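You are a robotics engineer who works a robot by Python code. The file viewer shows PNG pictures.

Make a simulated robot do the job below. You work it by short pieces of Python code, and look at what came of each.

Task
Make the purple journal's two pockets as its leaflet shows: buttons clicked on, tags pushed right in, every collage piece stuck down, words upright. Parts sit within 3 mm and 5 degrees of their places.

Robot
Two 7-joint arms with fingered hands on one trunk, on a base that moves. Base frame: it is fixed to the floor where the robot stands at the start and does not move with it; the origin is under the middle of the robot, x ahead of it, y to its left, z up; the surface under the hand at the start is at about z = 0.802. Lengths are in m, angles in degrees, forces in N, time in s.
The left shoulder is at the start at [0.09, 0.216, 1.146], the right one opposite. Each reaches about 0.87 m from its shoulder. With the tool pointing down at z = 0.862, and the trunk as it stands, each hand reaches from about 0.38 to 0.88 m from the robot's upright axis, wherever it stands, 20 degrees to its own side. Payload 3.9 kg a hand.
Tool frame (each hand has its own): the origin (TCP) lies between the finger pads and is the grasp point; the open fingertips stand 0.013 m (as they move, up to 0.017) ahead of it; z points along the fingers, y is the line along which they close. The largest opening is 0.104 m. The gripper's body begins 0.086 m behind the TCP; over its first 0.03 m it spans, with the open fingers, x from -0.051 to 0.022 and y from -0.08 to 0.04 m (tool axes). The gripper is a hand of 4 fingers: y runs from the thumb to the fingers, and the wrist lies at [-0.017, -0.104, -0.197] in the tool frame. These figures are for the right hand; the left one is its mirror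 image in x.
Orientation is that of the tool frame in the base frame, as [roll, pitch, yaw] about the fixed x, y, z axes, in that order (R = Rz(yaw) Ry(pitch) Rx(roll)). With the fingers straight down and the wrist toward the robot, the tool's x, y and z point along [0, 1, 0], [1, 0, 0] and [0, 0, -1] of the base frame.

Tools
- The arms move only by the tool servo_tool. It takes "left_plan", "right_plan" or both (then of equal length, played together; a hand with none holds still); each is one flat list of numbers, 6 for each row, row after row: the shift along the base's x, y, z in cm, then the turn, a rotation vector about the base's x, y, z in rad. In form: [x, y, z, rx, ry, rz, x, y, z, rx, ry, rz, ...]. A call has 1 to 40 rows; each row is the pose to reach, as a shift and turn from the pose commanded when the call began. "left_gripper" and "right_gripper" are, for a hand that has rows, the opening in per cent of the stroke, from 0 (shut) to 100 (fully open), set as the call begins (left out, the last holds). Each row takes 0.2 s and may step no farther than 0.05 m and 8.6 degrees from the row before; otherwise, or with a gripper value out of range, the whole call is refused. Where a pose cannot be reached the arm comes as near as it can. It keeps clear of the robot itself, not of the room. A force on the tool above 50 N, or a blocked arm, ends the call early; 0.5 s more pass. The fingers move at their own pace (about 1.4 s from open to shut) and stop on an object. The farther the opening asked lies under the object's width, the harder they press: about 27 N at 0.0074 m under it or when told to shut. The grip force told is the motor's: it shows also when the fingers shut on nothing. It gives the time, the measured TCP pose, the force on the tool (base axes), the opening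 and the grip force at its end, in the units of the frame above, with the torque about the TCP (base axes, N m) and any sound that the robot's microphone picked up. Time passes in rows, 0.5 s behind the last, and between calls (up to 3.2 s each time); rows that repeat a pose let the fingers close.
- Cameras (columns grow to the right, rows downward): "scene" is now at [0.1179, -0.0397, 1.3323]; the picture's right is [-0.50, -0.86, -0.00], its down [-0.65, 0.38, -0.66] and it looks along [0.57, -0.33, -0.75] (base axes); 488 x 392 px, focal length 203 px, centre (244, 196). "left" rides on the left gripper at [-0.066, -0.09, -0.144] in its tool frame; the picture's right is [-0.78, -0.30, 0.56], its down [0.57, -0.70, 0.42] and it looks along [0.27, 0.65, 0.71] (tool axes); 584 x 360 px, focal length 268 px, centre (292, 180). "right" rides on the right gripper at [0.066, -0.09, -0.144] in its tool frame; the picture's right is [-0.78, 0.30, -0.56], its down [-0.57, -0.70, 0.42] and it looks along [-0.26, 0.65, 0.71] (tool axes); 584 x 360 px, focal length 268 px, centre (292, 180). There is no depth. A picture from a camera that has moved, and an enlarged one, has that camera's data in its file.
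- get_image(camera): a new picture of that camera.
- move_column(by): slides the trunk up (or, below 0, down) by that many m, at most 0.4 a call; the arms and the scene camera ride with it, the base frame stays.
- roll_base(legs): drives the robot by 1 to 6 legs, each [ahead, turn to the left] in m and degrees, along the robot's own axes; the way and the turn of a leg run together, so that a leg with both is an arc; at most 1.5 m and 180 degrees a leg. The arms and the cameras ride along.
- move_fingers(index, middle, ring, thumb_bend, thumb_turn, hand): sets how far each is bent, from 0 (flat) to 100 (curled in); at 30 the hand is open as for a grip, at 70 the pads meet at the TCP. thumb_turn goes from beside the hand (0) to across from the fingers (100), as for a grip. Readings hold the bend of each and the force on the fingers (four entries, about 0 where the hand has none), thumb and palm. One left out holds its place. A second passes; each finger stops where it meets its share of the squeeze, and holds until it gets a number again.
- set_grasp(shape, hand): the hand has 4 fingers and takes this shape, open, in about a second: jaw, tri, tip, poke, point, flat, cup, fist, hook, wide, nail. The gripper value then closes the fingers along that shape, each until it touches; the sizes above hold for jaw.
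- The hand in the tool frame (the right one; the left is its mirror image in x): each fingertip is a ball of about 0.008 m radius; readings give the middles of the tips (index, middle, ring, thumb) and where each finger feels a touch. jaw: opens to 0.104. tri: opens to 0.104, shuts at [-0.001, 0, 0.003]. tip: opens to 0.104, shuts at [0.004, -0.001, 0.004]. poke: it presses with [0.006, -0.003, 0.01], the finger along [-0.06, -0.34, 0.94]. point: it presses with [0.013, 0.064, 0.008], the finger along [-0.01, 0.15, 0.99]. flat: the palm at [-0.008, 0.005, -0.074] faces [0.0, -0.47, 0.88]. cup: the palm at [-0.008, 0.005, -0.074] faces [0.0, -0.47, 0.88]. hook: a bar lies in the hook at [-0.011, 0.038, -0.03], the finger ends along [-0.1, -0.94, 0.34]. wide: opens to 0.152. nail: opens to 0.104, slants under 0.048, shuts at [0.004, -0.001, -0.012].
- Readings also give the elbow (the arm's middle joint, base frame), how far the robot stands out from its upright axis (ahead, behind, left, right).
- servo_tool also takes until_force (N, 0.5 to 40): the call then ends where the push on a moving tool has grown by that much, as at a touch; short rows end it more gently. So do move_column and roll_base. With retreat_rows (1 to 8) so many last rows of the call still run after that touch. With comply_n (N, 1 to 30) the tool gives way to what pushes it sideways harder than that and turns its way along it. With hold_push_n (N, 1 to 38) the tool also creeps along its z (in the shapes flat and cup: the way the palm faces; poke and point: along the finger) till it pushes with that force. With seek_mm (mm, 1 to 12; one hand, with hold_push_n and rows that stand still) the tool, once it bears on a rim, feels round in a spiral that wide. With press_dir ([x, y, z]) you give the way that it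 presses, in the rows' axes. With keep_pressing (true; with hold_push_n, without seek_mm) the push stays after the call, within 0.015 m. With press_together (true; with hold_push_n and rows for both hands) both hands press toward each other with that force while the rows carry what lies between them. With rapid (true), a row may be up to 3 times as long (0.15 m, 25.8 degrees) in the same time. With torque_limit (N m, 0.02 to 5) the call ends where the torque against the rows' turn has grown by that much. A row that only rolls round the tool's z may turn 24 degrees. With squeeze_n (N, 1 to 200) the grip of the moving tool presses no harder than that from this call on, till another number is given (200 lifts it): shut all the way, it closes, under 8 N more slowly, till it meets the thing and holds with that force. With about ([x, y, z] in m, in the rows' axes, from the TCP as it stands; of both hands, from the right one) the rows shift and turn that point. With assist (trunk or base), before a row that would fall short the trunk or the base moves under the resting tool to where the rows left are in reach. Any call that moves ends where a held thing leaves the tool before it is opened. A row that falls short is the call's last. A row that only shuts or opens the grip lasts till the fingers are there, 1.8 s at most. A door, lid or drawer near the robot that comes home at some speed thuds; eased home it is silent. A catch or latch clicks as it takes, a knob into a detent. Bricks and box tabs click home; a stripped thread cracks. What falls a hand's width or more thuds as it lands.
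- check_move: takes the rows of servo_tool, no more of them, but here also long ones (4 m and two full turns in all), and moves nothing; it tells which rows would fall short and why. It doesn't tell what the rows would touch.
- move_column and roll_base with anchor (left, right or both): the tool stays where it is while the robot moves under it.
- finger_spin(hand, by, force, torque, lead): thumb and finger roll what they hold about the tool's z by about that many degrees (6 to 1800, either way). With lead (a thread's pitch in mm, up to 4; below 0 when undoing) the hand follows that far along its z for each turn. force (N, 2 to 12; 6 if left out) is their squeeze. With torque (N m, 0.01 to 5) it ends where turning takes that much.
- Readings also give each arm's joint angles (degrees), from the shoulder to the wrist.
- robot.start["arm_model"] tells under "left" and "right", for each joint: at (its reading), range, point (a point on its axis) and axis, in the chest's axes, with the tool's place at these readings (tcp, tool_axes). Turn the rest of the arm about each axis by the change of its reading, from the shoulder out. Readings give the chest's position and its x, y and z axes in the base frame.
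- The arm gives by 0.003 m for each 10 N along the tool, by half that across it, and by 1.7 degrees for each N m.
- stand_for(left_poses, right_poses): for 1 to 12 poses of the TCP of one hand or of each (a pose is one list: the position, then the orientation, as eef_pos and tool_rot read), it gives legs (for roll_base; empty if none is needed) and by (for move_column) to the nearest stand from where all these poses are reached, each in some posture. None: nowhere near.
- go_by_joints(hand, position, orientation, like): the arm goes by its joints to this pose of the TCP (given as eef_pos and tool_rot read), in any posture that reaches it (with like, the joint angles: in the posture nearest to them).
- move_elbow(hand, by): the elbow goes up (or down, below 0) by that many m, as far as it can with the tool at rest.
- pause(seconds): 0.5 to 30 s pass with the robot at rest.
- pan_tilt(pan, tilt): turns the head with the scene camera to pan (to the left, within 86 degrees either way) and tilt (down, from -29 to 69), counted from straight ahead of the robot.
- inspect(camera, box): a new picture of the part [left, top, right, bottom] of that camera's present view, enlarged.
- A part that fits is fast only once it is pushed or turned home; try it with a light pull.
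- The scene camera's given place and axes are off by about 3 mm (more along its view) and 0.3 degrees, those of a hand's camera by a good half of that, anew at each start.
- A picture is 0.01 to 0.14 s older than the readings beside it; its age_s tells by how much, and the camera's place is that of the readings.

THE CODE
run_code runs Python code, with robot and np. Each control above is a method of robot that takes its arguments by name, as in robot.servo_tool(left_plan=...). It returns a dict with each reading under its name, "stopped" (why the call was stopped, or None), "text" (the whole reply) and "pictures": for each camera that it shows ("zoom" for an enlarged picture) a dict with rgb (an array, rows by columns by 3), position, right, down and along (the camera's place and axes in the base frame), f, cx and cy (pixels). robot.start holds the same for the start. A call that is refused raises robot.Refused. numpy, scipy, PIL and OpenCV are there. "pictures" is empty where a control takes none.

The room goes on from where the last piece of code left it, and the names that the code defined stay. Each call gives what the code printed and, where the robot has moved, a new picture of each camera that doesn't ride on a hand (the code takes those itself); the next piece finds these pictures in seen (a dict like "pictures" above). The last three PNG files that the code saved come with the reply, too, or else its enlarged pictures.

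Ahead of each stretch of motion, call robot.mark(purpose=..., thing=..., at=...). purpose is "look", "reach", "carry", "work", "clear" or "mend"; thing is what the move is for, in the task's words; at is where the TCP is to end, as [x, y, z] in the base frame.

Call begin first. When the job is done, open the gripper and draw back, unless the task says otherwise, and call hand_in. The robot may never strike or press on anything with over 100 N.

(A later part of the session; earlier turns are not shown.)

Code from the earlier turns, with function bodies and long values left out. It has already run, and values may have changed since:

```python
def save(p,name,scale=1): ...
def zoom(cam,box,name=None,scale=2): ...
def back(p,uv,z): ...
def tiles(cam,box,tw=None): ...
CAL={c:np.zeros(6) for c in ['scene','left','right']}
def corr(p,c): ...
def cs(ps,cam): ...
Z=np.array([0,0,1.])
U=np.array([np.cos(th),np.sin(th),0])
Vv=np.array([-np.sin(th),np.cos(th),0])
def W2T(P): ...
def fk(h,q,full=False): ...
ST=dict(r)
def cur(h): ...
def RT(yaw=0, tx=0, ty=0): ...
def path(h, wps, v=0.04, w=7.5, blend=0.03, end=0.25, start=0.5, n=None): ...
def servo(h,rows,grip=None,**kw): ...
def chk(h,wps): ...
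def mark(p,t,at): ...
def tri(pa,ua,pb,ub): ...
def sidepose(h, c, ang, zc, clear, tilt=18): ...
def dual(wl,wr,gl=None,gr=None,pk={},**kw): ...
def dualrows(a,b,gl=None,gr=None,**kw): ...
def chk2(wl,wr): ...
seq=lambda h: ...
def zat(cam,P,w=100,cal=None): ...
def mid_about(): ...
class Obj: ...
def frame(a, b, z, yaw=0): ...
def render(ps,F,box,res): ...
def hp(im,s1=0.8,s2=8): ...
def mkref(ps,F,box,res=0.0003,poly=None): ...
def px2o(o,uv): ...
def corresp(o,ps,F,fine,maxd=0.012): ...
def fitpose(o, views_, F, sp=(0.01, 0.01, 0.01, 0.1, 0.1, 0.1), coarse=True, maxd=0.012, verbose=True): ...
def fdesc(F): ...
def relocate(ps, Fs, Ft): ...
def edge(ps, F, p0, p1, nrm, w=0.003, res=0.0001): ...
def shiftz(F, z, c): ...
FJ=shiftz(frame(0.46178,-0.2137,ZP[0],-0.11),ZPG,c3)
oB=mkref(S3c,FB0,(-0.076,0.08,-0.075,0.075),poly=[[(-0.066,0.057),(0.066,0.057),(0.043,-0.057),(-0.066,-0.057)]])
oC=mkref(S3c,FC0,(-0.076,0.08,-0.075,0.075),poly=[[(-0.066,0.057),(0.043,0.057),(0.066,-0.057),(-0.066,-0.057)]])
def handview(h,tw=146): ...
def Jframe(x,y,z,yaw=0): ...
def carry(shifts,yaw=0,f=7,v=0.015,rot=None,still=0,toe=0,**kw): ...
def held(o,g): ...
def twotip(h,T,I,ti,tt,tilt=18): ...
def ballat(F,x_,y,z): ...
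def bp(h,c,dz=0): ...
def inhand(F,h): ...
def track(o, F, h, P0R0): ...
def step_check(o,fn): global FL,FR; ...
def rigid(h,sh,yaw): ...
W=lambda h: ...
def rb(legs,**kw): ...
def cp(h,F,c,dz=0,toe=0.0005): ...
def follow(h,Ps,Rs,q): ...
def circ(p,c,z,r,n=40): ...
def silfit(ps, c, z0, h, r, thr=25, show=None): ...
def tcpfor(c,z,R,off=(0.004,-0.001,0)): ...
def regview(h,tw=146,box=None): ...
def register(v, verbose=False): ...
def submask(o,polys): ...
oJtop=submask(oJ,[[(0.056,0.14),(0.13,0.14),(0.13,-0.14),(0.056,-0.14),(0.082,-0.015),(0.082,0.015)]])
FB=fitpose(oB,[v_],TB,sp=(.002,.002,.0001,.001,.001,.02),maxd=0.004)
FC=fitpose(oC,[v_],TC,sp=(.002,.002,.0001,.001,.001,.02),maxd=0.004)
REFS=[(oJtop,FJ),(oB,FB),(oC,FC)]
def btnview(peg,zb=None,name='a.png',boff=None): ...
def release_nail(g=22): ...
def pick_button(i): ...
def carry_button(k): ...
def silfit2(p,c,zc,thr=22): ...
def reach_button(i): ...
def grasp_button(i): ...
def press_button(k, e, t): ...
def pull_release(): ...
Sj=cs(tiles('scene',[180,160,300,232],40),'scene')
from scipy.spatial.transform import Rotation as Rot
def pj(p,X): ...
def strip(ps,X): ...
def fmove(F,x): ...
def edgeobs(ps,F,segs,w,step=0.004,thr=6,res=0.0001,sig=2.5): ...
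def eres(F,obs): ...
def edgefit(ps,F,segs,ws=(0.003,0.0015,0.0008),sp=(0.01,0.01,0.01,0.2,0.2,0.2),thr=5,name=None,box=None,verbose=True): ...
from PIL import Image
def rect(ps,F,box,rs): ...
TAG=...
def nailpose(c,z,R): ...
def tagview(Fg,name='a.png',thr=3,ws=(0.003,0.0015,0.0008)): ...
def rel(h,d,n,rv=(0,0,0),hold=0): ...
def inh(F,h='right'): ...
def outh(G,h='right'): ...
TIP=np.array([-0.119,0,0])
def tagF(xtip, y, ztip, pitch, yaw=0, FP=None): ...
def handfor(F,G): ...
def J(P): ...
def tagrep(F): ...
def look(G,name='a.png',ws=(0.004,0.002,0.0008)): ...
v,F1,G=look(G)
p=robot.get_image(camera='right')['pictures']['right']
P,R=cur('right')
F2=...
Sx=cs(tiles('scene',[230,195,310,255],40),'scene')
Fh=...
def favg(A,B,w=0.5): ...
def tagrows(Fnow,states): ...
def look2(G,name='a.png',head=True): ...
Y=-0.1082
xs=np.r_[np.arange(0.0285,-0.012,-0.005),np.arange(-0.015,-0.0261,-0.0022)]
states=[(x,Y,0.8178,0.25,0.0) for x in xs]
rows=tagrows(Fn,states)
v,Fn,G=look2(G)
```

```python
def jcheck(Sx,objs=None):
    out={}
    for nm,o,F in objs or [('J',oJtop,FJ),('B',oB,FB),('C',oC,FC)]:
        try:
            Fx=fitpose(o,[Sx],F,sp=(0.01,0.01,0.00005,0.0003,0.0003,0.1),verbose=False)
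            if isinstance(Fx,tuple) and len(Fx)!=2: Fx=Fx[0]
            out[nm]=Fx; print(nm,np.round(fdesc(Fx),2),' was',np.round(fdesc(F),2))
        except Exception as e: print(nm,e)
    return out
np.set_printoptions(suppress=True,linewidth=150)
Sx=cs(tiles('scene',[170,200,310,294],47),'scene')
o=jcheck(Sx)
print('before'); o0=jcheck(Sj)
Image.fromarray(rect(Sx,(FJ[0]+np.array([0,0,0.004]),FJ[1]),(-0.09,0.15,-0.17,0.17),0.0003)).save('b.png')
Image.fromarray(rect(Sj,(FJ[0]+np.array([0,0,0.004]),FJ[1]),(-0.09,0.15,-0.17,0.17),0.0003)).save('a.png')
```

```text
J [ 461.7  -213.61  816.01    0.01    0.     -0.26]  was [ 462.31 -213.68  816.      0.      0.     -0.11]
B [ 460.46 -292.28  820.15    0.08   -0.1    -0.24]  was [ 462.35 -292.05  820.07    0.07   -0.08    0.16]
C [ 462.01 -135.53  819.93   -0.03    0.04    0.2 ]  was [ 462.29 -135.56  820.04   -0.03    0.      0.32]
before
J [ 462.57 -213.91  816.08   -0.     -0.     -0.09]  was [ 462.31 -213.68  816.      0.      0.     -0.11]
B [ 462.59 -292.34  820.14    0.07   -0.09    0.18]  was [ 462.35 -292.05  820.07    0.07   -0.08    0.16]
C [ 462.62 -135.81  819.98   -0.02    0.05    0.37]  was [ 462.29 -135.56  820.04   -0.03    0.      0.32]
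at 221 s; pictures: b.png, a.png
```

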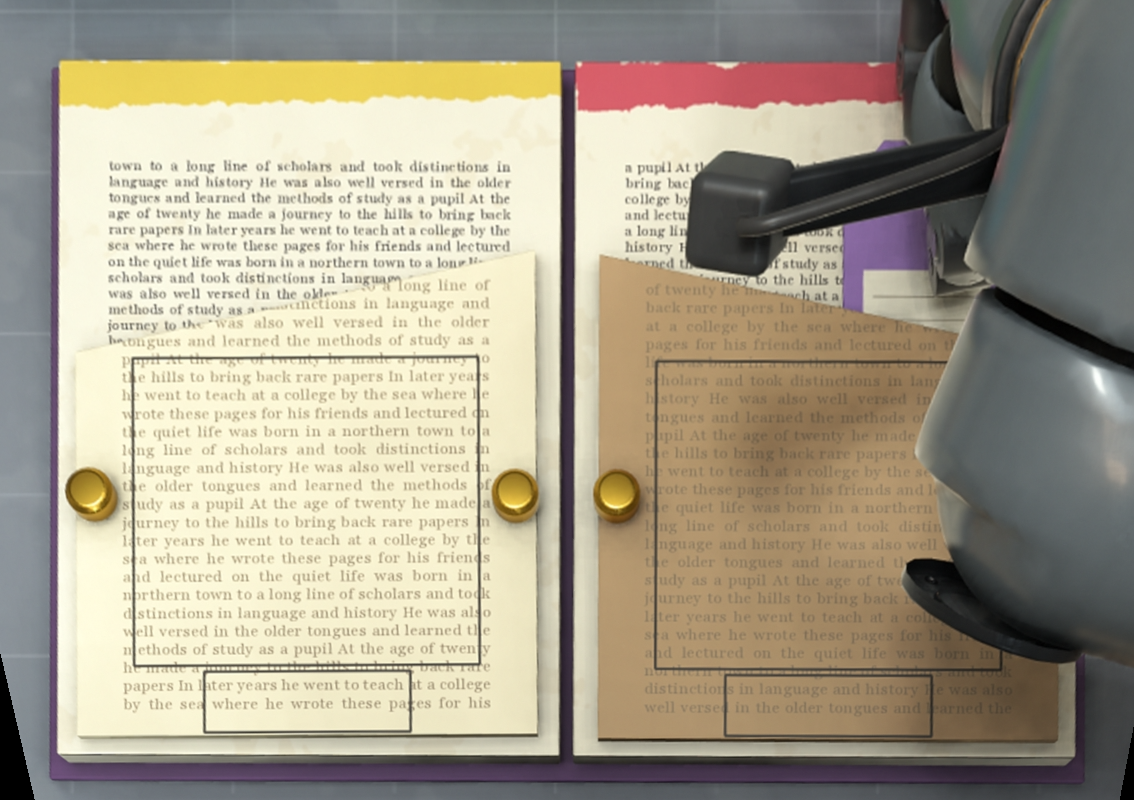

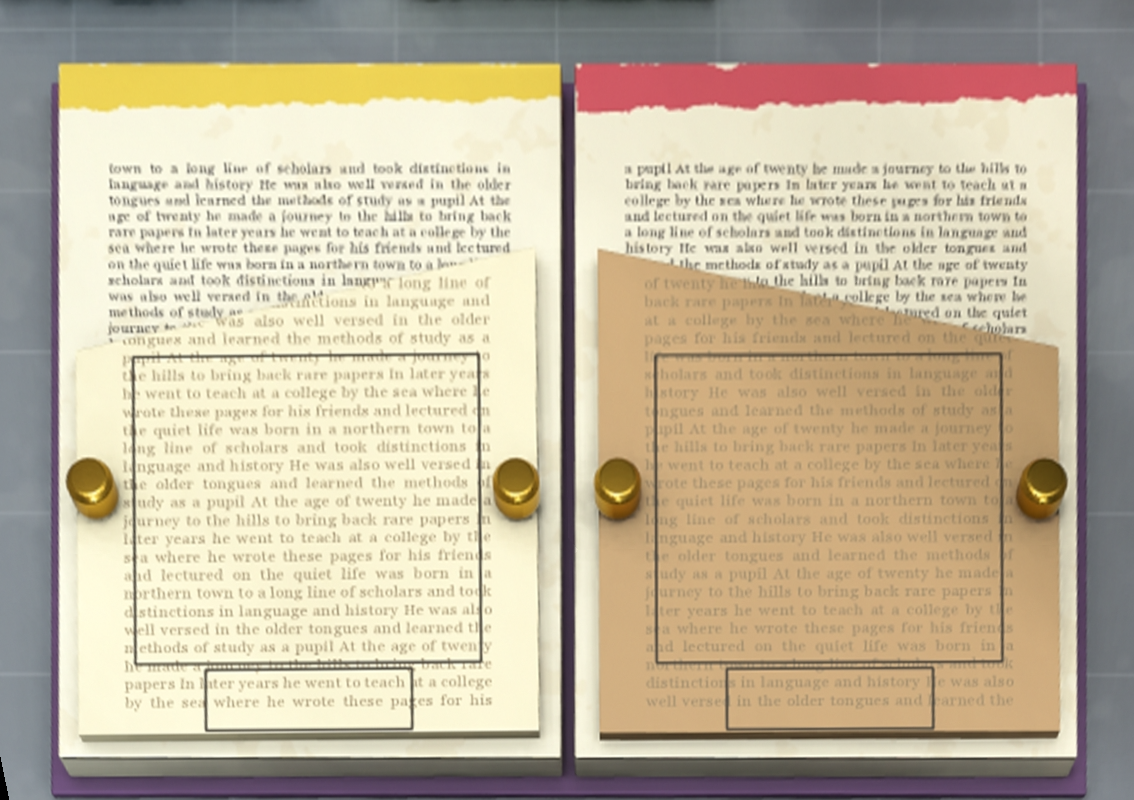

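```python
TAGTOP=[((-0.004,0.025),(-0.028,0.025),'step'),((-0.004,-0.025),(-0.028,-0.025),'step'),((-0.028,0.018),(-0.028,-0.018),'step'),
     ((0.011,0.012),(0.011,-0.012),'step'),((0.011,0.013),(-0.004,0.025),'step'),((0.011,-0.013),(-0.004,-0.025),'step')]
REFS0=REFS
def regJ(v,verbose=False):
    Fx=fitpose(oJtop,[v],FJ,sp=(0.003,0.003,0.002,0.003,0.003,0.005),verbose=verbose)
    return relocate(v,Fx,FJ)
def tagin(v,x,y,name=None):
    F=edgefit(v,tagF(x-0.119,y,0.8178,0),TAGTOP,thr=3,ws=(0.003,0.0015,0.0008),sp=(0.01,0.01,0.00003,0.0003,0.0003,0.02),name=name,box=(-0.06,0.03,-0.045,0.045)); tagrep(F); return F
v2=regJ(v,True); tagin(v2,0.099,-0.108)
r=servo('right',rel('right',-0.0014*U,1,hold=1))
v=handview('right'); v2=regJ(v,True); F=tagin(v2,0.099,-0.108,'a.png')
Fx=fitpose(oB,[v2],FB,sp=(0.01,0.01,0.00005,0.0003,0.0003,0.1)); print(fdesc(Fx))
```

```text
n [213] rms 0.044 x [-1.    0.4   0.44] [-0.03  0.1  -0.19]
  edges 26 inl 25 med mm 0.109
J tip [ -20.08 -107.05  817.8 ] bead [  98.92 -108.07  817.8 ] roll -0.00 pitchup 0.00 yaw -0.49
right t 221.2 abz [ 560.8 -327.1  815.8] tilt [-0.9 -0.2] yaw -1.9 F [-0.5 -0.5 -0.4] gap 0.0063 grip 4.7 ff [5.1, 0.0, 0.0, 0.0, 3.8, 0.1] stopped None
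   tips [[8.3, 9.3, -11.4], [-10.9, -4.0, -55.4], [-30.3, -6.2, -62.8], [-0.5, -13.8, -14.3]] bend [75.0, 99.0, 100.0, 50.0, 100.0] q [17, 48, -55, 139, 4, -92, 73] elbow [ 0.31 -0.64  0.93]
   | right joints allow a turn about the tool's z of: [30.0, -270.0]
  n [215] rms 0.043 x [-1.99 -0.45  0.68] [-0.02  0.05 -0.14]
  edges 27 inl 18 med mm 0.098
J tip [ -20.8  -106.87  817.8 ] bead [  98.19 -107.95  817.8 ] roll -0.00 pitchup 0.00 yaw -0.52
  n [97] rms 0.064 x [-1.   -0.22 -0.02] [ 0.    0.   -0.31]
[ 461.35 -292.27  820.04    0.07   -0.07   -0.15]
at 221 s; pictures: scene, a.png
```

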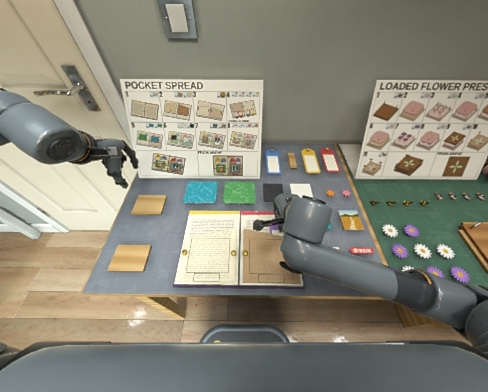

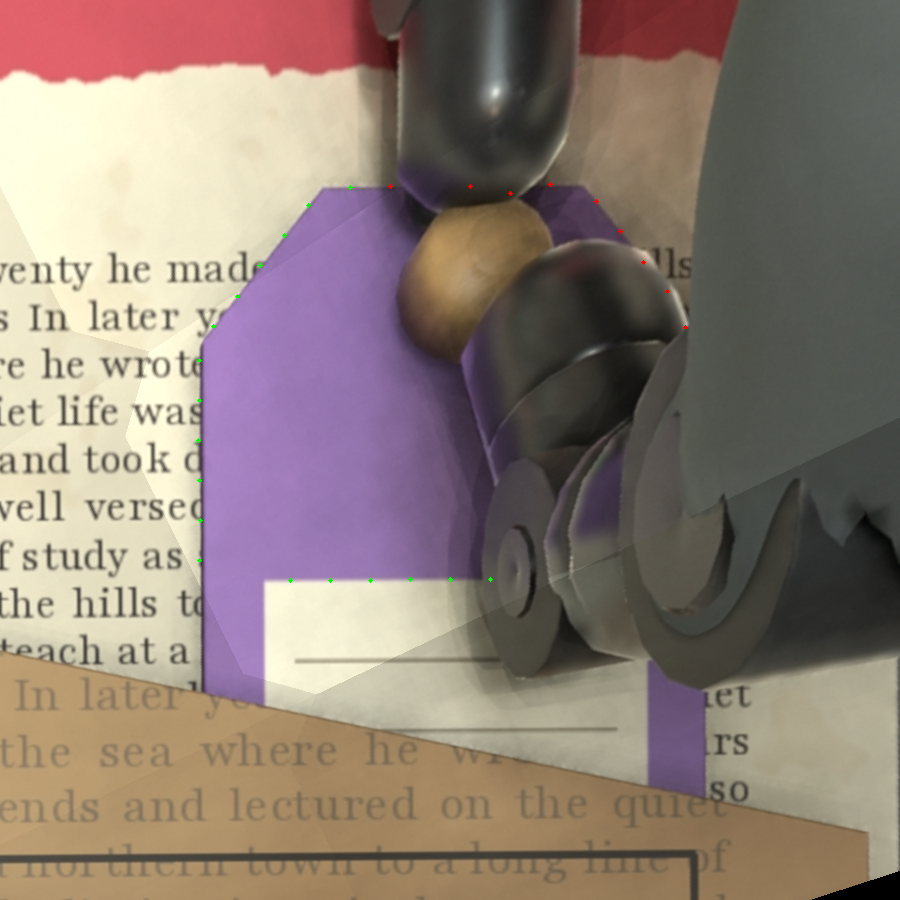

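```python
am=robot.start['arm_model']['right']; print({k:(v if k!='joints' else '...') for k,v in am.items()} if isinstance(am,dict) else am)
q=ST['right_joint angles']; f=fk('right',q,True); print(type(f),len(f)); print(f)
s=corr(robot.get_image(camera='scene')['pictures']['scene'],CAL['scene']); print(W2T(s['position']))
pz=zoom('scene',[330,60,450,190],'a.png',2)
pz2=zoom('scene',[240,180,360,280],'b.png',2)
```

```text
{'at': [-32.93, 57.92, 63.48, 133.56, 83.85, -90.48, 8.2], 'range': [[-66.0, 170.0], [-23.0, 147.0], [-147.0, 147.0], [2.0, 144.0], [-164.0, 164.0], [-115.0, 115.0], [-172.0, 172.0]], 'point': [[0.0698, -0.1534, 0.0001], [0.0587, -0.2219, 0.0033], [0.023, -0.2923, -0.0327], [-0.0398, -0.4737, -0.1036], [0.0512, -0.4874, -0.0379], [0.2402, -0.5152, 0.107], [0.2733, -0.5152, 0.063]], 'axis': [[0.0, -0.9553, 0.2957], [-0.8394, 0.1607, 0.5191], [-0.4118, -0.8114, -0.4147], [-0.5928, -0.1071, 0.7982], [0.7854, 0.1428, 0.6024], [0.114, -0.9898, 0.086], [0.6019, -0.0001, -0.7986]], 'slides': [False, False, False, False, False, False, False], 'tcp': [0.3447, -0.4985, -0.0896], 'tool_axes': [[-0.0001, 1.0, -0.0001], [1.0, 0.0001, 0.0001], [0.0001, -0.0001, -1.0]]}
<class 'tuple'> 4
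(array([ 0.42717994, -0.10024044, -0.30640179]), array([[ 0.04390522,  0.99894977,  0.01310406],
       [ 0.99903207, -0.04386588, -0.00327538],
       [-0.00269711,  0.01323519, -0.99990878]]), array([[ 0.0698    , -0.1534    ,  0.0001    ],
       [ 0.07591809, -0.22259053,  0.00106914],
       [ 0.0982379 , -0.28555608, -0.05428261],
       [ 0.17029992, -0.414399  , -0.19599773],
       [ 0.21708224, -0.31146147, -0.19532149],
       [ 0.31948097, -0.11165713, -0.11116344],
       [ 0.35313518, -0.11330112, -0.15470999]]), array([[ 0.        , -0.95528253,  0.29569459],
       [-0.95469823, -0.08797353, -0.28427443],
       [ 0.25688405, -0.72584105, -0.6380951 ],
       [ 0.69471553, -0.32030804,  0.6440288 ],
       [ 0.24453228,  0.94723114,  0.20726102],
       [ 0.743528  , -0.32037828,  0.58696156],
       [ 0.6116363 , -0.02909486, -0.7906039 ]]))
[ 0.25801214 -0.22642309  1.3266113 ]
at 221 s; pictures: a.png, b.png
```

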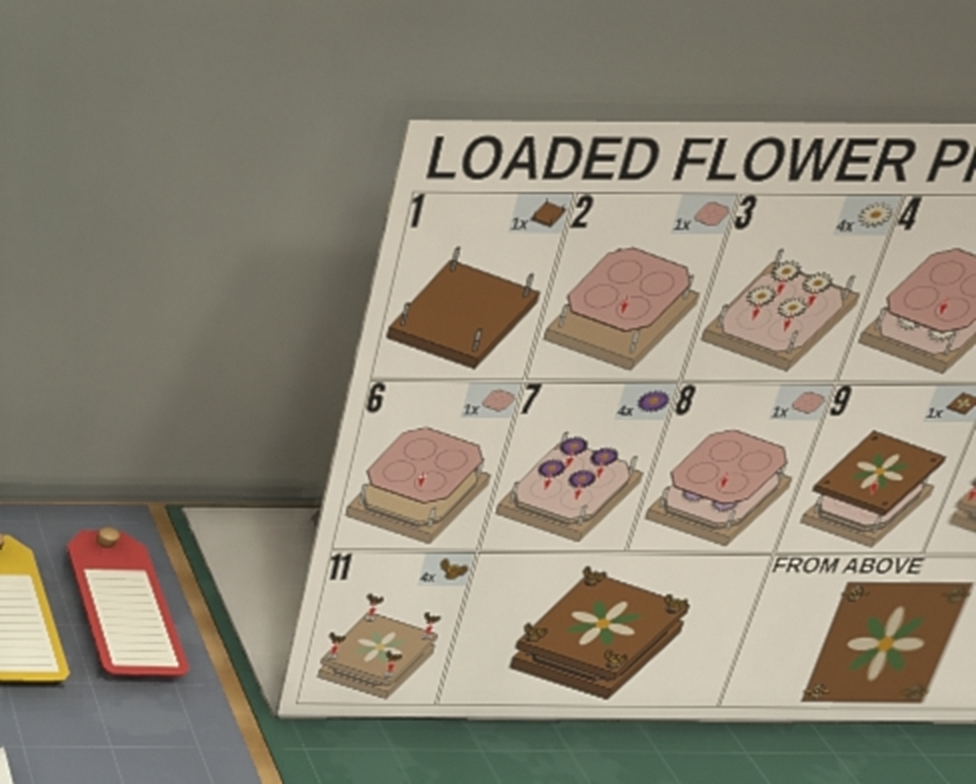

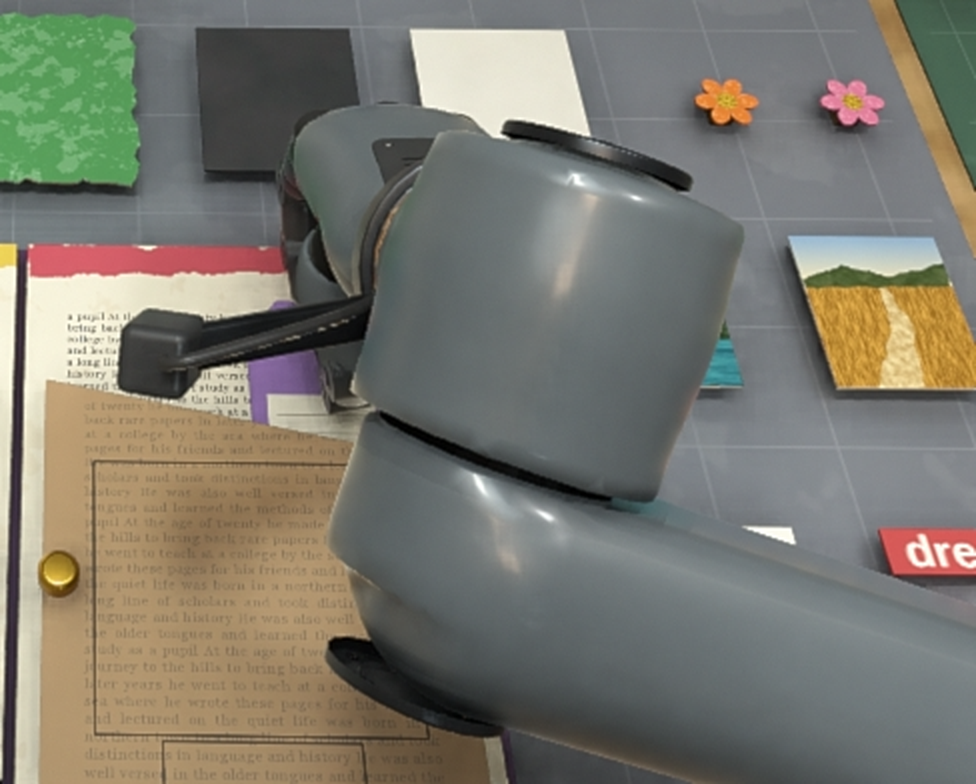

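```python
def chestW(X,vec=False):
    A=np.array(ST['chest axes']); C=np.array(ST['chest position'])
    return np.asarray(X)@A+(0 if vec else C)
f=fk('right',ST['right_joint angles'],True); Wp=chestW(f[2][5]); ax=chestW(f[3][5],True)
print('W',W2T(Wp), 'tcp',W2T(chestW(f[0])))
pzc=corr(pz2['pictures']['zoom'] if 'pictures' in pz2 else pz2,CAL['scene']); pzc1=corr(pz['pictures']['zoom'] if 'pictures' in pz else pz,CAL['scene'])
for s in np.arange(-0.07,0.091,0.02):
    uv,z=pj(pzc,Wp+s*ax); print(round(s,2),np.round(uv*2),'px/cm(2x)',round(2*pzc['f']/z*0.01,1))
bl=W2T(back(pzc1,(280/2,716/2),0.803)); print('neighbour bottom left',bl, W2T(back(pzc1,(975/2,724/2),0.803)), W2T(back(pzc1,(183/2,508/2),0.803)))
for zz in [1.04,1.05,1.06,1.07]: print(zz,W2T(back(pzc1,(410/2,120/2),zz)))
```

```text
W [ 0.45106866 -0.33962978  1.01145188] tcp [ 0.55859431 -0.3271727   0.81618009]
-0.07 [446. 592.] px/cm(2x) 43.2
-0.05 [474. 510.] px/cm(2x) 43.3
-0.03 [502. 428.] px/cm(2x) 43.3
-0.01 [530. 346.] px/cm(2x) 43.3
0.01 [558. 264.] px/cm(2x) 43.3
0.03 [586. 182.] px/cm(2x) 43.3
0.05 [614. 100.] px/cm(2x) 43.3
0.07 [641.  18.] px/cm(2x) 43.4
0.09 [669. -64.] px/cm(2x) 43.4
neighbour bottom left [ 0.7444847  -0.61427541  0.803     ] [ 0.74180538 -1.01485134  0.803     ] [ 0.93537053 -0.61151618  0.803     ]
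1.04 [ 0.95891623 -0.65117292  1.04      ]
1.05 [ 0.93446137 -0.63635321  1.05      ]
1.06 [ 0.9100065  -0.62153349  1.06      ]
1.07 [ 0.88555164 -0.60671377  1.07      ]
at 221 s; pictures: none, as the robot has not moved
```

```python
St=cs(tiles('scene',[255,135,345,185],30),'scene')
FT={}
for nm,a,b,yw in [('blue',0.876,-0.330,0),('yellow',0.882,-0.470,0),('red',0.887,-0.544,-1.7)]:
    FT[nm]=edgefit(St,frame(a,b,0.814,yw),TAG,thr=2,ws=(0.003,0.002,0.0012),sp=(0.01,0.01,0.00003,0.0003,0.0003,0.05)); print(nm,np.round(fdesc(FT[nm]),2))
BT=np.array([0.0035,-0.0015,-0.003])
def pickpose(F,dyaw,up=0.0):
    R=RT(fdesc(F)[5]+dyaw); return (F[0]-R.apply(BT)+up*Z,R)
Pg,Rg=pickpose(FT['red'],-12)
print(chk('right',[(Pg,Rg)]))
Rl=RT(-12); print(chk('right',[(Jframe(0.099,-0.048,0)[0]*[1,1,0]+0.815*Z,Rl)]))
mark('clear','purple tag',cur('right')[0]+0.03*Z)
r=servo('right',rel('right',0.001*Z,1),grip=24)
P,R=cur('right')
mark('reach','red tag',Pg)
wps=[(P+0.03*Z,None),(Pg+0.04*Z-0.06*U+0.045*Vv,Rg),(Pg+0.028*Z-0.004*U+0.003*Vv,Rg),(Pg+0.013*Z,Rg)]
r=servo('right',path('right',wps,v=0.04))
v,F1=tagview(FT['red'])
save(robot.get_image(camera='right')['pictures']['right'],'b.png',2)
```

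```text
edges 216 inl 206 med mm 0.088
blue [ 875.55 -329.86  813.99   -0.      0.03   -0.12]
  edges 216 inl 205 med mm 0.098
yellow [ 881.08 -469.35  814.     -0.01    0.16   -0.27]
  edges 216 inl 197 med mm 0.109
red [ 886.33 -543.64  814.     -0.      0.12   -1.74]
every row is in reach
right fingertips at the last pose, as now bent (base frame): [[0.811, -0.662, 0.822], [0.792, -0.675, 0.866], [0.783, -0.692, 0.873], [0.787, -0.661, 0.825]]
None
every row is in reach
right fingertips at the last pose, as now bent (base frame): [[0.529, -0.333, 0.826], [0.51, -0.347, 0.87], [0.502, -0.364, 0.877], [0.505, -0.333, 0.829]]
None
right t 221.8 abz [ 561.  -327.3  817.4] tilt [-0.7 -0.2] yaw -1.9 F [0.4 0.6 0.4] gap 0.0077 grip 0.1 ff [0.6, 0.0, 0.0, 0.0, 0.0, 0.1] stopped None
   tips [[8.5, 10.3, -10.5], [-10.9, -4.0, -55.4], [-30.3, -6.2, -62.8], [0.6, -14.1, -12.5]] bend [74.0, 99.0, 100.0, 50.0, 100.0] q [17, 48, -55, 139, 4, -93, 73] elbow [ 0.31 -0.64  0.93]
   | right joints allow a turn about the tool's z of: [30.0, -270.0]
right t 224.9 abz [ 884.5 -546.7  823.7] tilt [0.1 0.3] yaw -13.4 F [ 0.8 -0.6  0.4] gap 0.0249 grip 0.1 ff [0.0, 0.0, 0.0, 0.0, 0.1, 0.1] stopped None
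   tips [[8.5, 19.2, -11.5], [-11.1, -3.6, -45.6], [-29.4, -6.7, -54.0], [0.5, -20.1, -13.5]] bend [71.0, 93.0, 95.0, 50.0, 100.0] q [47, 42, -38, 68, 35, -63, 42] elbow [ 0.43 -0.6   1.  ]
   | right joints allow a turn about the tool's z of: [60.0, -60.0]
  edges 93 inl 90 med mm 0.056
tag [ 885.89 -544.14  812.23   -0.24    0.08   -1.75] bead in tool [ 2.71  0.76 11.48]
at 225 s; pictures: scene, a.png, b.png
```

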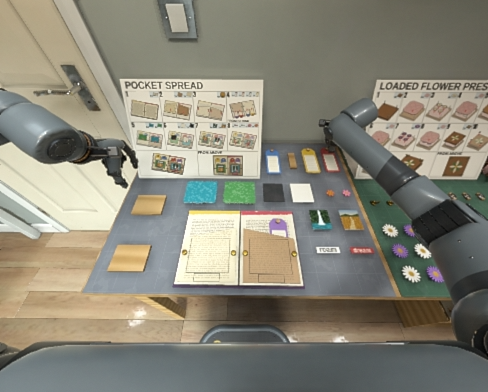

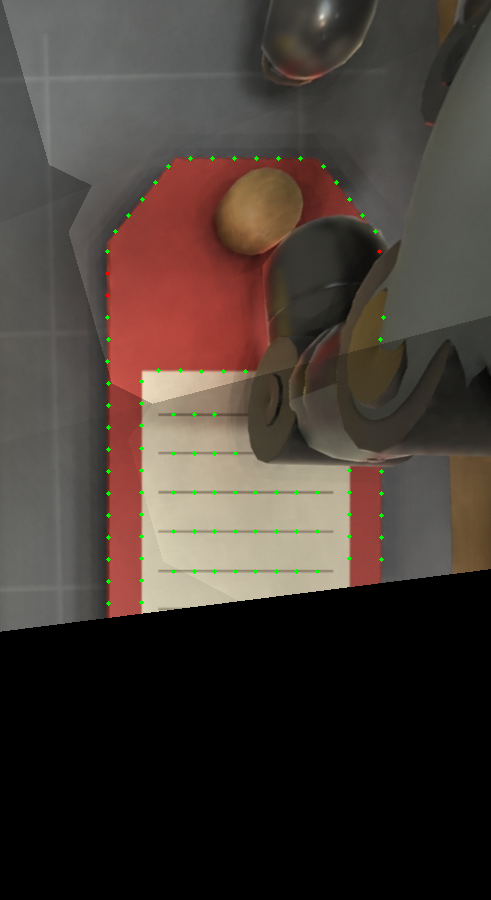

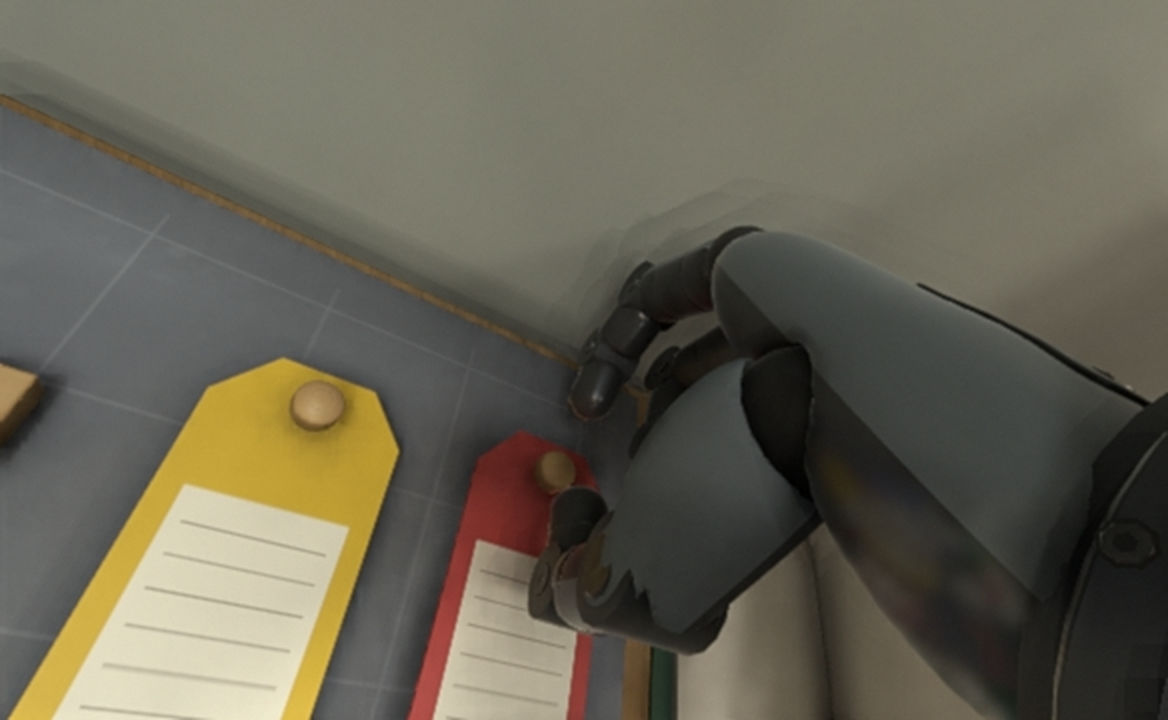

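```python
CAMS={'right':[],'left':[]}
def camrot(p): return Rot.from_matrix(np.c_[p['right'],p['down'],p['along']])
def addcam(h,p):
    P,R=cur(h); CAMS[h].append((R.inv().apply(np.array(p['position'])-P),R.inv()*camrot(p)))
C0={'right':np.array([0.0652,-0.0873,-0.1429])}
def toolbycam(h,p):
    M=Rot.concatenate([c[1] for c in CAMS[h]]).mean(); R=camrot(p)*M.inv()
    return (np.array(p['position'])-R.apply(C0[h]),R)
def inhc(F,v,h='right'):
    P,R=toolbycam(h,v[0]); return (R.inv().apply(F[0]-P),R.inv()*F[1])
addcam('right',v[0]); print(CAMS['right'][0][0]*1000)
print('bead in tool by camera',inhc(F1,v)[0]*1000,' good grip',np.array([-59.43,85.76,139.24])+C0['right']*1000)
Sx=cs(tiles('scene',[170,200,310,294],47),'scene')
o=jcheck(Sx); Sx2=relocate(Sx,o['J'],FJ); tagin(Sx2,0.099,-0.108,'a.png')
```

```text
[  63.28359247  -86.79249332 -141.15455428]
bead in tool by camera [4.62187086 0.24753706 9.73691084]  good grip [ 5.77 -1.54 -3.66]
J [ 461.68 -213.66  816.02    0.      0.     -0.26]  was [ 462.31 -213.68  816.      0.      0.     -0.11]
B [ 460.41 -292.33  820.17    0.08   -0.09   -0.25]  was [ 462.35 -292.05  820.07    0.07   -0.08    0.16]
C [ 461.99 -135.57  819.92   -0.03    0.04    0.19]  was [ 462.29 -135.56  820.04   -0.03    0.      0.32]
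  edges 37 inl 33 med mm 0.035
J tip [ -20.95 -107.66  817.8 ] bead [  98.05 -108.02  817.8 ] roll -0.00 pitchup -0.00 yaw -0.17
at 225 s; pictures: a.png
```

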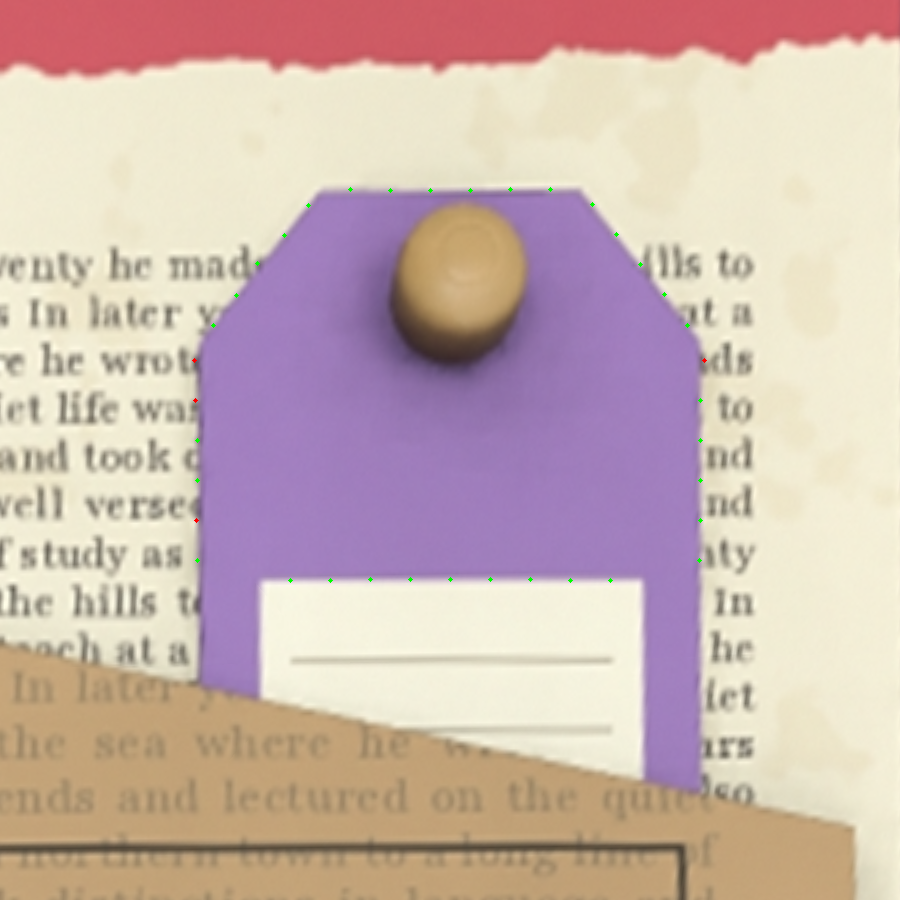

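```python
FJ=o['J'];FB=o['B'];FC=o['C']; REFS=[(oJtop,FJ),(oB,FB),(oC,FC)]
print(fdesc(Jframe(0,0,0.816)))
BTC=np.array([0.0054,-0.0015,-0.0034])
def pinch_tag(F1,v,nm):
    P,R=cur('right'); d=R.apply(inhc(F1,v)[0]-BTC); print('down',d*1000)
    mark('reach',nm,P+d)
    servo('right',rel('right',d,3))
    v=handview('right'); F=edgefit(v,F1,TAG,thr=3); addcam('right',v[0]); g=inhc(F,v)[0]; print('before closing',np.round(g*1000,2),np.round(fdesc(F),2))
    e=g-BTC
    if abs(e[0])>0.002 or abs(e[2])>0.0015: print('off'); return v,F,None
    d=cur('right')[1].apply(e*[0.6,0,0.8]) 
    servo('right',rel('right',d,1,hold=3),grip=0,squeeze_n=5)
    v=handview('right'); F=edgefit(v,F,TAG,thr=3,name='a.png',box=(-0.125,0.04,-0.045,0.045)); print('closed',np.round(inhc(F,v)[0]*1000,2),np.round(fdesc(F),2))
    return v,F,inh(F)
v,F1,G=pinch_tag(F1,v,'red tag')
```

```text
[ 461.68 -213.66 1632.02    0.      0.     -0.26]
down [  1.34463789  -1.29203241 -13.14383499]
right t 225.9 abz [ 886.6 -547.9  811.4] tilt [-0.   0.2] yaw -13.4 F [-0.5 -0.2  0.3] gap 0.0249 grip 0.1 ff [0.0, 0.0, 0.1, 0.0, 0.1, 0.0] stopped None
   tips [[8.5, 19.2, -11.5], [-11.1, -3.6, -45.6], [-29.4, -6.7, -54.0], [0.5, -20.1, -13.5]] bend [71.0, 93.0, 95.0, 50.0, 100.0] q [47, 41, -38, 66, 35, -61, 42] elbow [ 0.44 -0.6   0.99]
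   | right joints allow a turn about the tool's z of: [60.0, -50.0]
  edges 84 inl 75 med mm 0.054
before closing [ 5.03 -1.41 -3.93] [ 885.94 -543.89  813.03   -0.32    0.1    -1.9 ]
right t 227.8 abz [ 886.6 -547.9  811.2] tilt [-0.   0.2] yaw -13.4 F [ 0.4  0.7 -0.1] gap 0.0071 grip 4.7 ff [4.1, 0.1, 0.0, 0.1, 3.9, 0.0] stopped None
   tips [[8.1, 7.8, -11.7], [-10.4, -2.4, -53.1], [-30.2, -6.7, -61.2], [0.0, -15.1, -13.7]] bend [75.0, 98.0, 100.0, 50.0, 100.0] q [47, 41, -38, 66, 34, -61, 42] elbow [ 0.44 -0.6   0.99]
   | right joints allow a turn about the tool's z of: [60.0, -60.0]
  edges 85 inl 72 med mm 0.062
closed [ 5.08 -1.72 -4.56] [ 885.66 -543.77  813.37   -0.24    0.82    1.33]
at 228 s; pictures: scene, a.png
```

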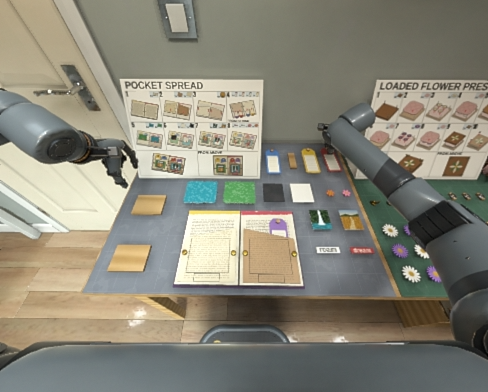

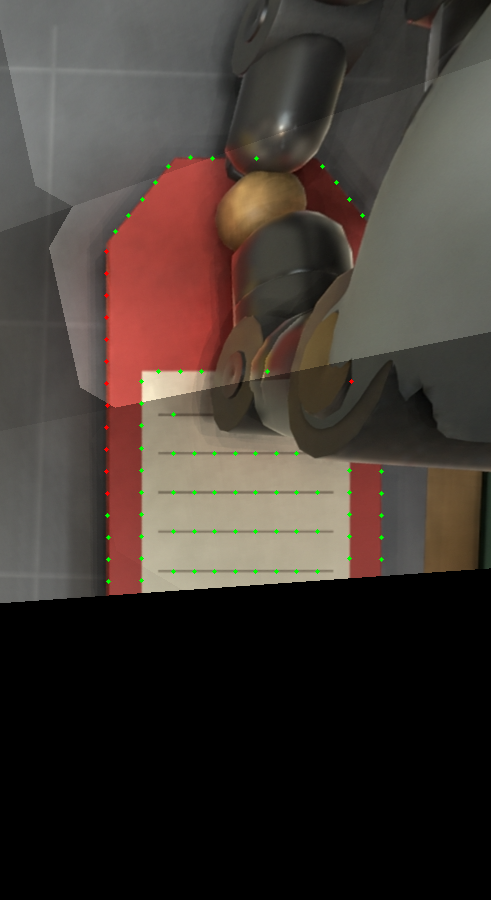

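```python
def carry_tag(G,nm,xtip,y,via):
    H=handfor(tagF(xtip,y,0.8245,2.0),G); P,R=cur('right')
    wps=[(P+0.028*Z,None)]+via(P,R,H)+[H]
    print(chk('right',wps))
    mark('carry',nm,H[0])
    rows=path('right',wps,v=0.032,start=0.25)
    print(np.round(rows[:4,:3],2))
    return servo('right',rows)
r=carry_tag(G,'red tag',0.085,-0.0484,lambda P,R,H:[(P+0.036*Z-0.07*U+0.05*Vv,None),(H[0]+0.016*Z+0.02*U-0.06*Vv,H[1])])
def look3(G):
    v=handview('right'); F=edgefit(v,outh(G),TAG,box=(-0.125,0.04,-0.045,0.045),thr=3,ws=(0.005,0.003,0.0015,0.0008),name='a.png'); addcam('right',v[0])
    print('in hand',np.round(inhc(F,v)[0]*1000,2)); tagrep(F)
    try:
        v2=regJ(v,True); F=edgefit(v2,F,TAG,thr=3,verbose=False); tagrep(F)
    except Exception as e: print('reg',e)
    Sx=cs(tiles('scene',[170,195,310,270],47),'scene'); Sx=regJ(Sx,True)
    Image.fromarray(rect(Sx,(FJ[0]+np.array([0,0,0.006]),FJ[1]),(-0.02,0.2,-0.16,0.16),0.0003)).save('b.png')
    try:
        Fh=edgefit(Sx,F,TAG,thr=3,ws=(0.003,0.0015,0.001),sp=(0.01,0.01,0.001,0.003,0.003,0.05)); tagrep(Fh)
    except Exception as e: Fh=F; print(e)
    return v,F,Fh
v,F2,Fh=look3(G)
```

```text
every row is in reach
right fingertips at the last pose, as now bent (base frame): [[0.632, -0.354, 0.839], [0.613, -0.367, 0.879], [0.601, -0.383, 0.886], [0.608, -0.352, 0.839]]
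None
[[ 0.    0.    1.39]
 [-1.11  1.06  2.94]
 [-3.37  3.21  3.23]
 [-5.55  5.45  3.48]]
right t 231.1 abz [ 666.9 -266.3  826.6] tilt [-2.7  0.5] yaw -15.0 F [ 0.4  0.5 -0.5] gap 0.0071 grip 5.0 ff [4.0, 0.0, 0.0, 0.0, 3.9, 0.1] stopped None
   tips [[8.1, 7.8, -11.7], [-11.7, -2.3, -54.9], [-29.2, -4.6, -62.4], [0.0, -15.1, -13.7]] bend [75.0, 99.0, 100.0, 50.0, 100.0] q [35, 29, -56, 114, 6, -99, 81] elbow [ 0.39 -0.55  0.92]
   | right joints allow a turn about the tool's z of: [20.0, -260.0]
  edges 83 inl 70 med mm 0.058
in hand [ 5.28 -1.66 -4.35]
J tip [ 85.32 -48.51 826.42] bead [204.25 -47.29 830.16] roll -0.31 pitchup 1.80 yaw 0.59
no match
reg 'NoneType' object is not subscriptable
  n [380] rms 0.043 x [ 0.04 -0.15  0.45] [0.06 0.3  0.05]
  edges 9 inl 5 med mm 0.262
J tip [ 84.12 -47.09 826.33] bead [202.9  -53.09 830.11] roll -0.19 pitchup 1.82 yaw -2.89
at 231 s; pictures: scene, a.png, b.png
```

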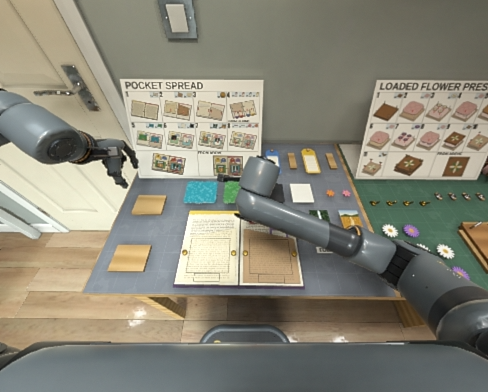

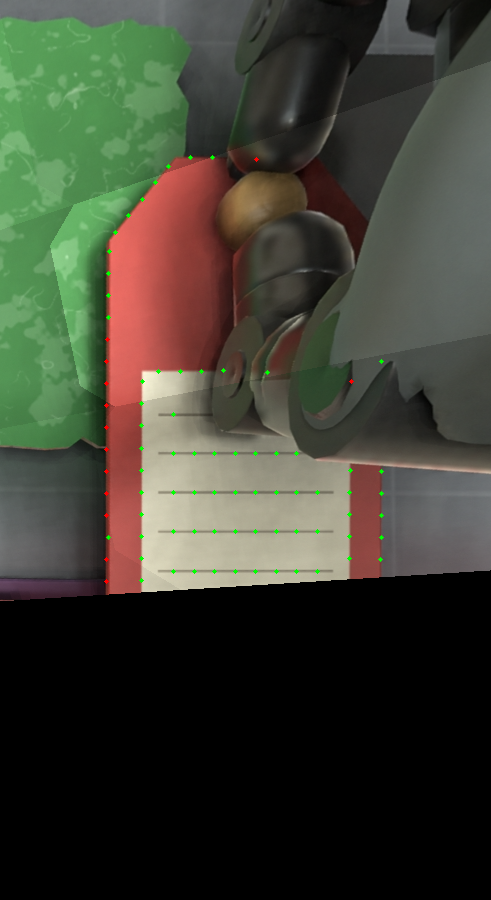

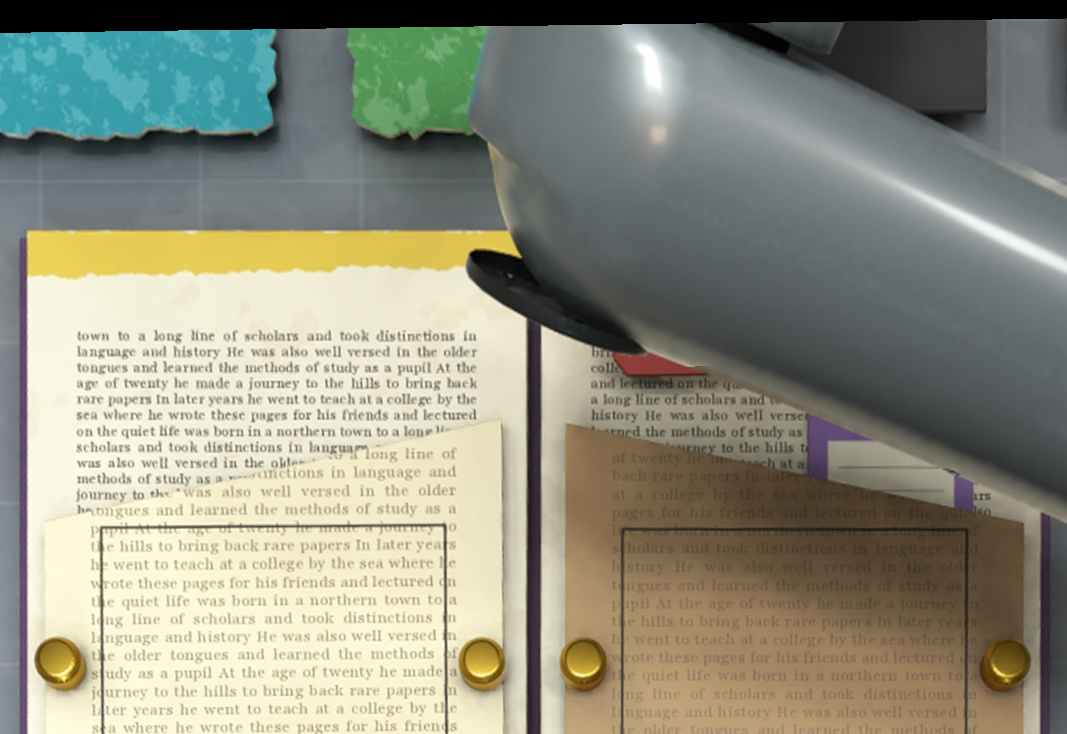

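```python
def enter(Fn,Y,x0,xm,nm,yaw=0.0,press=0.0016):
    # x0: tip now, xm: where the tip meets the mouth
    z=0.8178-press
    states=[(x0-0.002,Y,0.822,2.2,yaw),(x0-0.005,Y,0.8185,2.3,yaw),(x0-0.008,Y,z,2.4,yaw),(xm+0.002,Y,z,2.4,yaw),(xm-0.003,Y,z,2.3,yaw),(xm-0.008,Y,z+0.0002,2.0,yaw),(xm-0.013,Y,z+0.0005,1.6,yaw),(xm-0.018,Y,z+0.0008,1.3,yaw),(xm-0.023,Y,z+0.0011,1.0,yaw),(xm-0.028,Y,z+0.0014,0.7,yaw)]
    mark('work',nm,handfor(tagF(-0.021,Y,0.8178,0),inh(Fn))[0])
    return servo('right',tagrows(Fn,states),until_force=2.5)
Fn=(F2[0]-0.0004*Vv+0.0002*Z,F2[1]); G=inh(Fn)
r=enter(Fn,-0.0484,0.085,0.070,'red tag')
v,F2,Fh=look3(G)
```

```text
right t 233.5 abz [ 624.3 -267.9  815.4] tilt [-1.8  0.6] yaw -15.9 F [-0.9  0.3  0. ] gap 0.007 grip 5.0 ff [4.1, 0.1, 0.1, 0.0, 4.4, 0.0] stopped None
   tips [[8.1, 7.8, -11.7], [-11.7, -2.3, -54.9], [-29.2, -4.6, -62.4], [0.0, -15.1, -13.7]] bend [75.0, 99.0, 100.0, 50.0, 100.0] q [30, 30, -58, 120, 2, -102, 84] elbow [ 0.37 -0.56  0.91]
   | right joints allow a turn about the tool's z of: [20.0, -270.0]
  edges 85 inl 73 med mm 0.056
in hand [ 5.37 -1.72 -4.5 ]
J tip [ 42.76 -48.95 817.78] bead [161.75 -48.02 818.5 ] roll -0.30 pitchup 0.34 yaw 0.44
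  n [39] rms 0.034 x [-0.65  1.33  0.  ] [-0.1   0.03 -0.07]
J tip [ 43.46 -50.23 817.72] bead [162.46 -49.16 818.5 ] roll -0.21 pitchup 0.38 yaw 0.51
  n [329] rms 0.042 x [ 0.12 -0.01  0.27] [0.03 0.25 0.02]
  edges 10 inl 6 med mm 0.250
J tip [ 43.55 -56.1  817.62] bead [162.36 -49.44 818.4 ] roll -0.22 pitchup 0.37 yaw 3.21
at 234 s; pictures: scene, a.png, b.png
```

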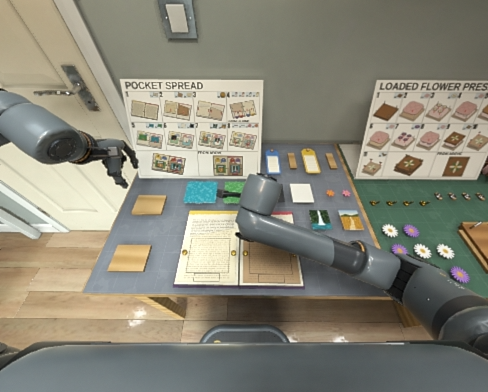

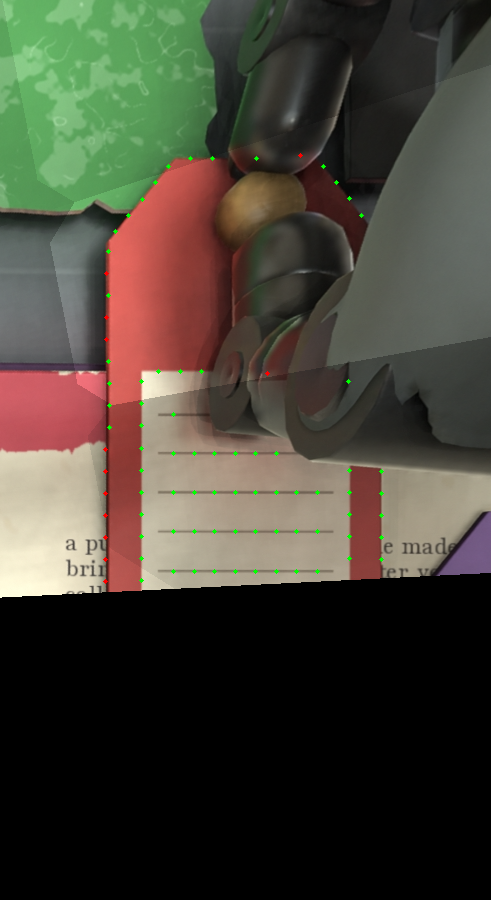

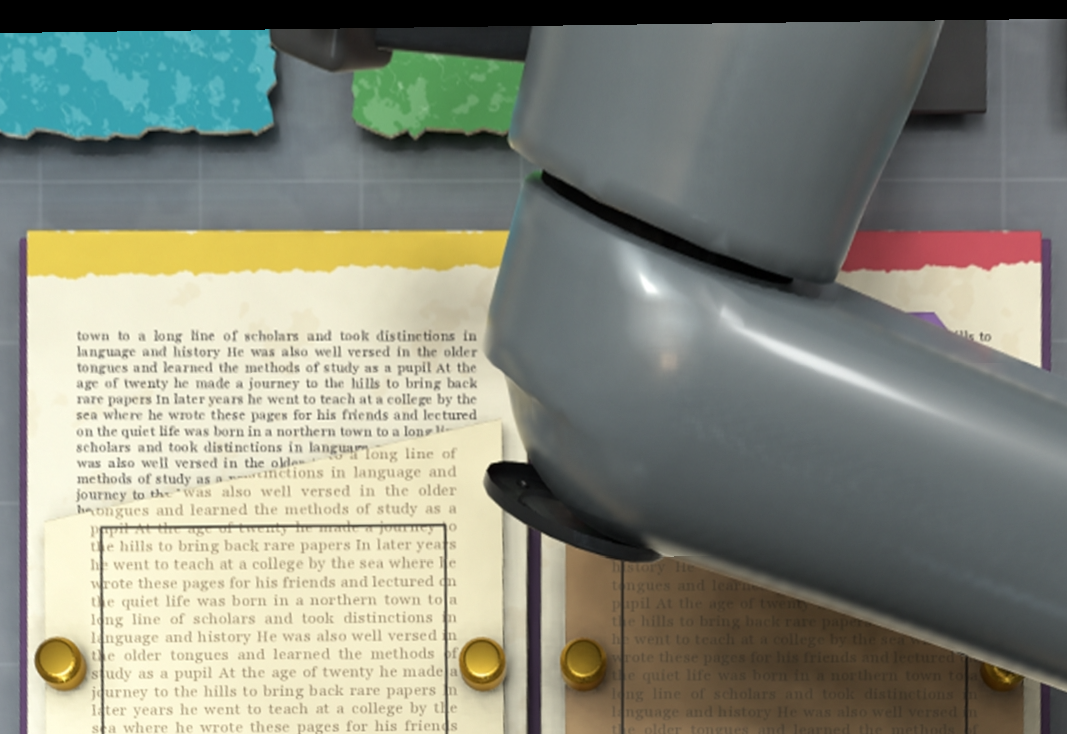

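```python
def push_home(Fn,Y,nm,xend=-0.0218):
    t=J(Fn[0]+Fn[1].apply(TIP)); yaw0=(FJ[1].inv()*Fn[1]).as_euler('xyz',degrees=True)[2]
    n=int(np.ceil((t[0]-(xend+0.004))/0.005)); xs=np.r_[np.linspace(t[0],xend+0.004,n+1)[1:],xend+0.0015,xend]
    k=np.clip(np.arange(1,len(xs)+1)/5,0,1)
    states=[(x,t[1]+(Y-t[1])*kk,0.8178,0.3,yaw0*(1-kk)) for x,kk in zip(xs,k)]
    r=servo('right',tagrows(Fn,states),until_force=4)
    v=handview('right'); v2=regJ(v,True); F=tagin(v2,0.098,Y,'a.png')
    return v2,F
v2,F=push_home(F2,-0.0482,'red tag')
```

```text
right t 236.7 abz [ 559.6 -266.   814.9] tilt [-1.3  0.9] yaw -16.5 F [ 1.2  0.2 -0.6] gap 0.0067 grip 4.6 ff [5.4, 0.0, 0.0, 0.1, 3.0, 0.0] stopped None
   tips [[8.2, 9.1, -12.4], [-11.7, -2.3, -54.9], [-29.2, -4.6, -62.4], [0.0, -15.1, -13.7]] bend [75.0, 99.0, 100.0, 50.0, 100.0] q [25, 31, -63, 130, -3, -108, 87] elbow [ 0.34 -0.57  0.9 ]
   | right joints allow a turn about the tool's z of: [10.0, -290.0]
  n [159] rms 0.04 x [ 0.43 -0.41  0.12] [ 0.02  0.02 -0.02]
  edges 23 inl 17 med mm 0.077
J tip [-20.33 -48.24 817.8 ] bead [ 98.67 -47.83 817.8 ] roll -0.00 pitchup 0.00 yaw 0.20
at 237 s; pictures: scene, a.png
```

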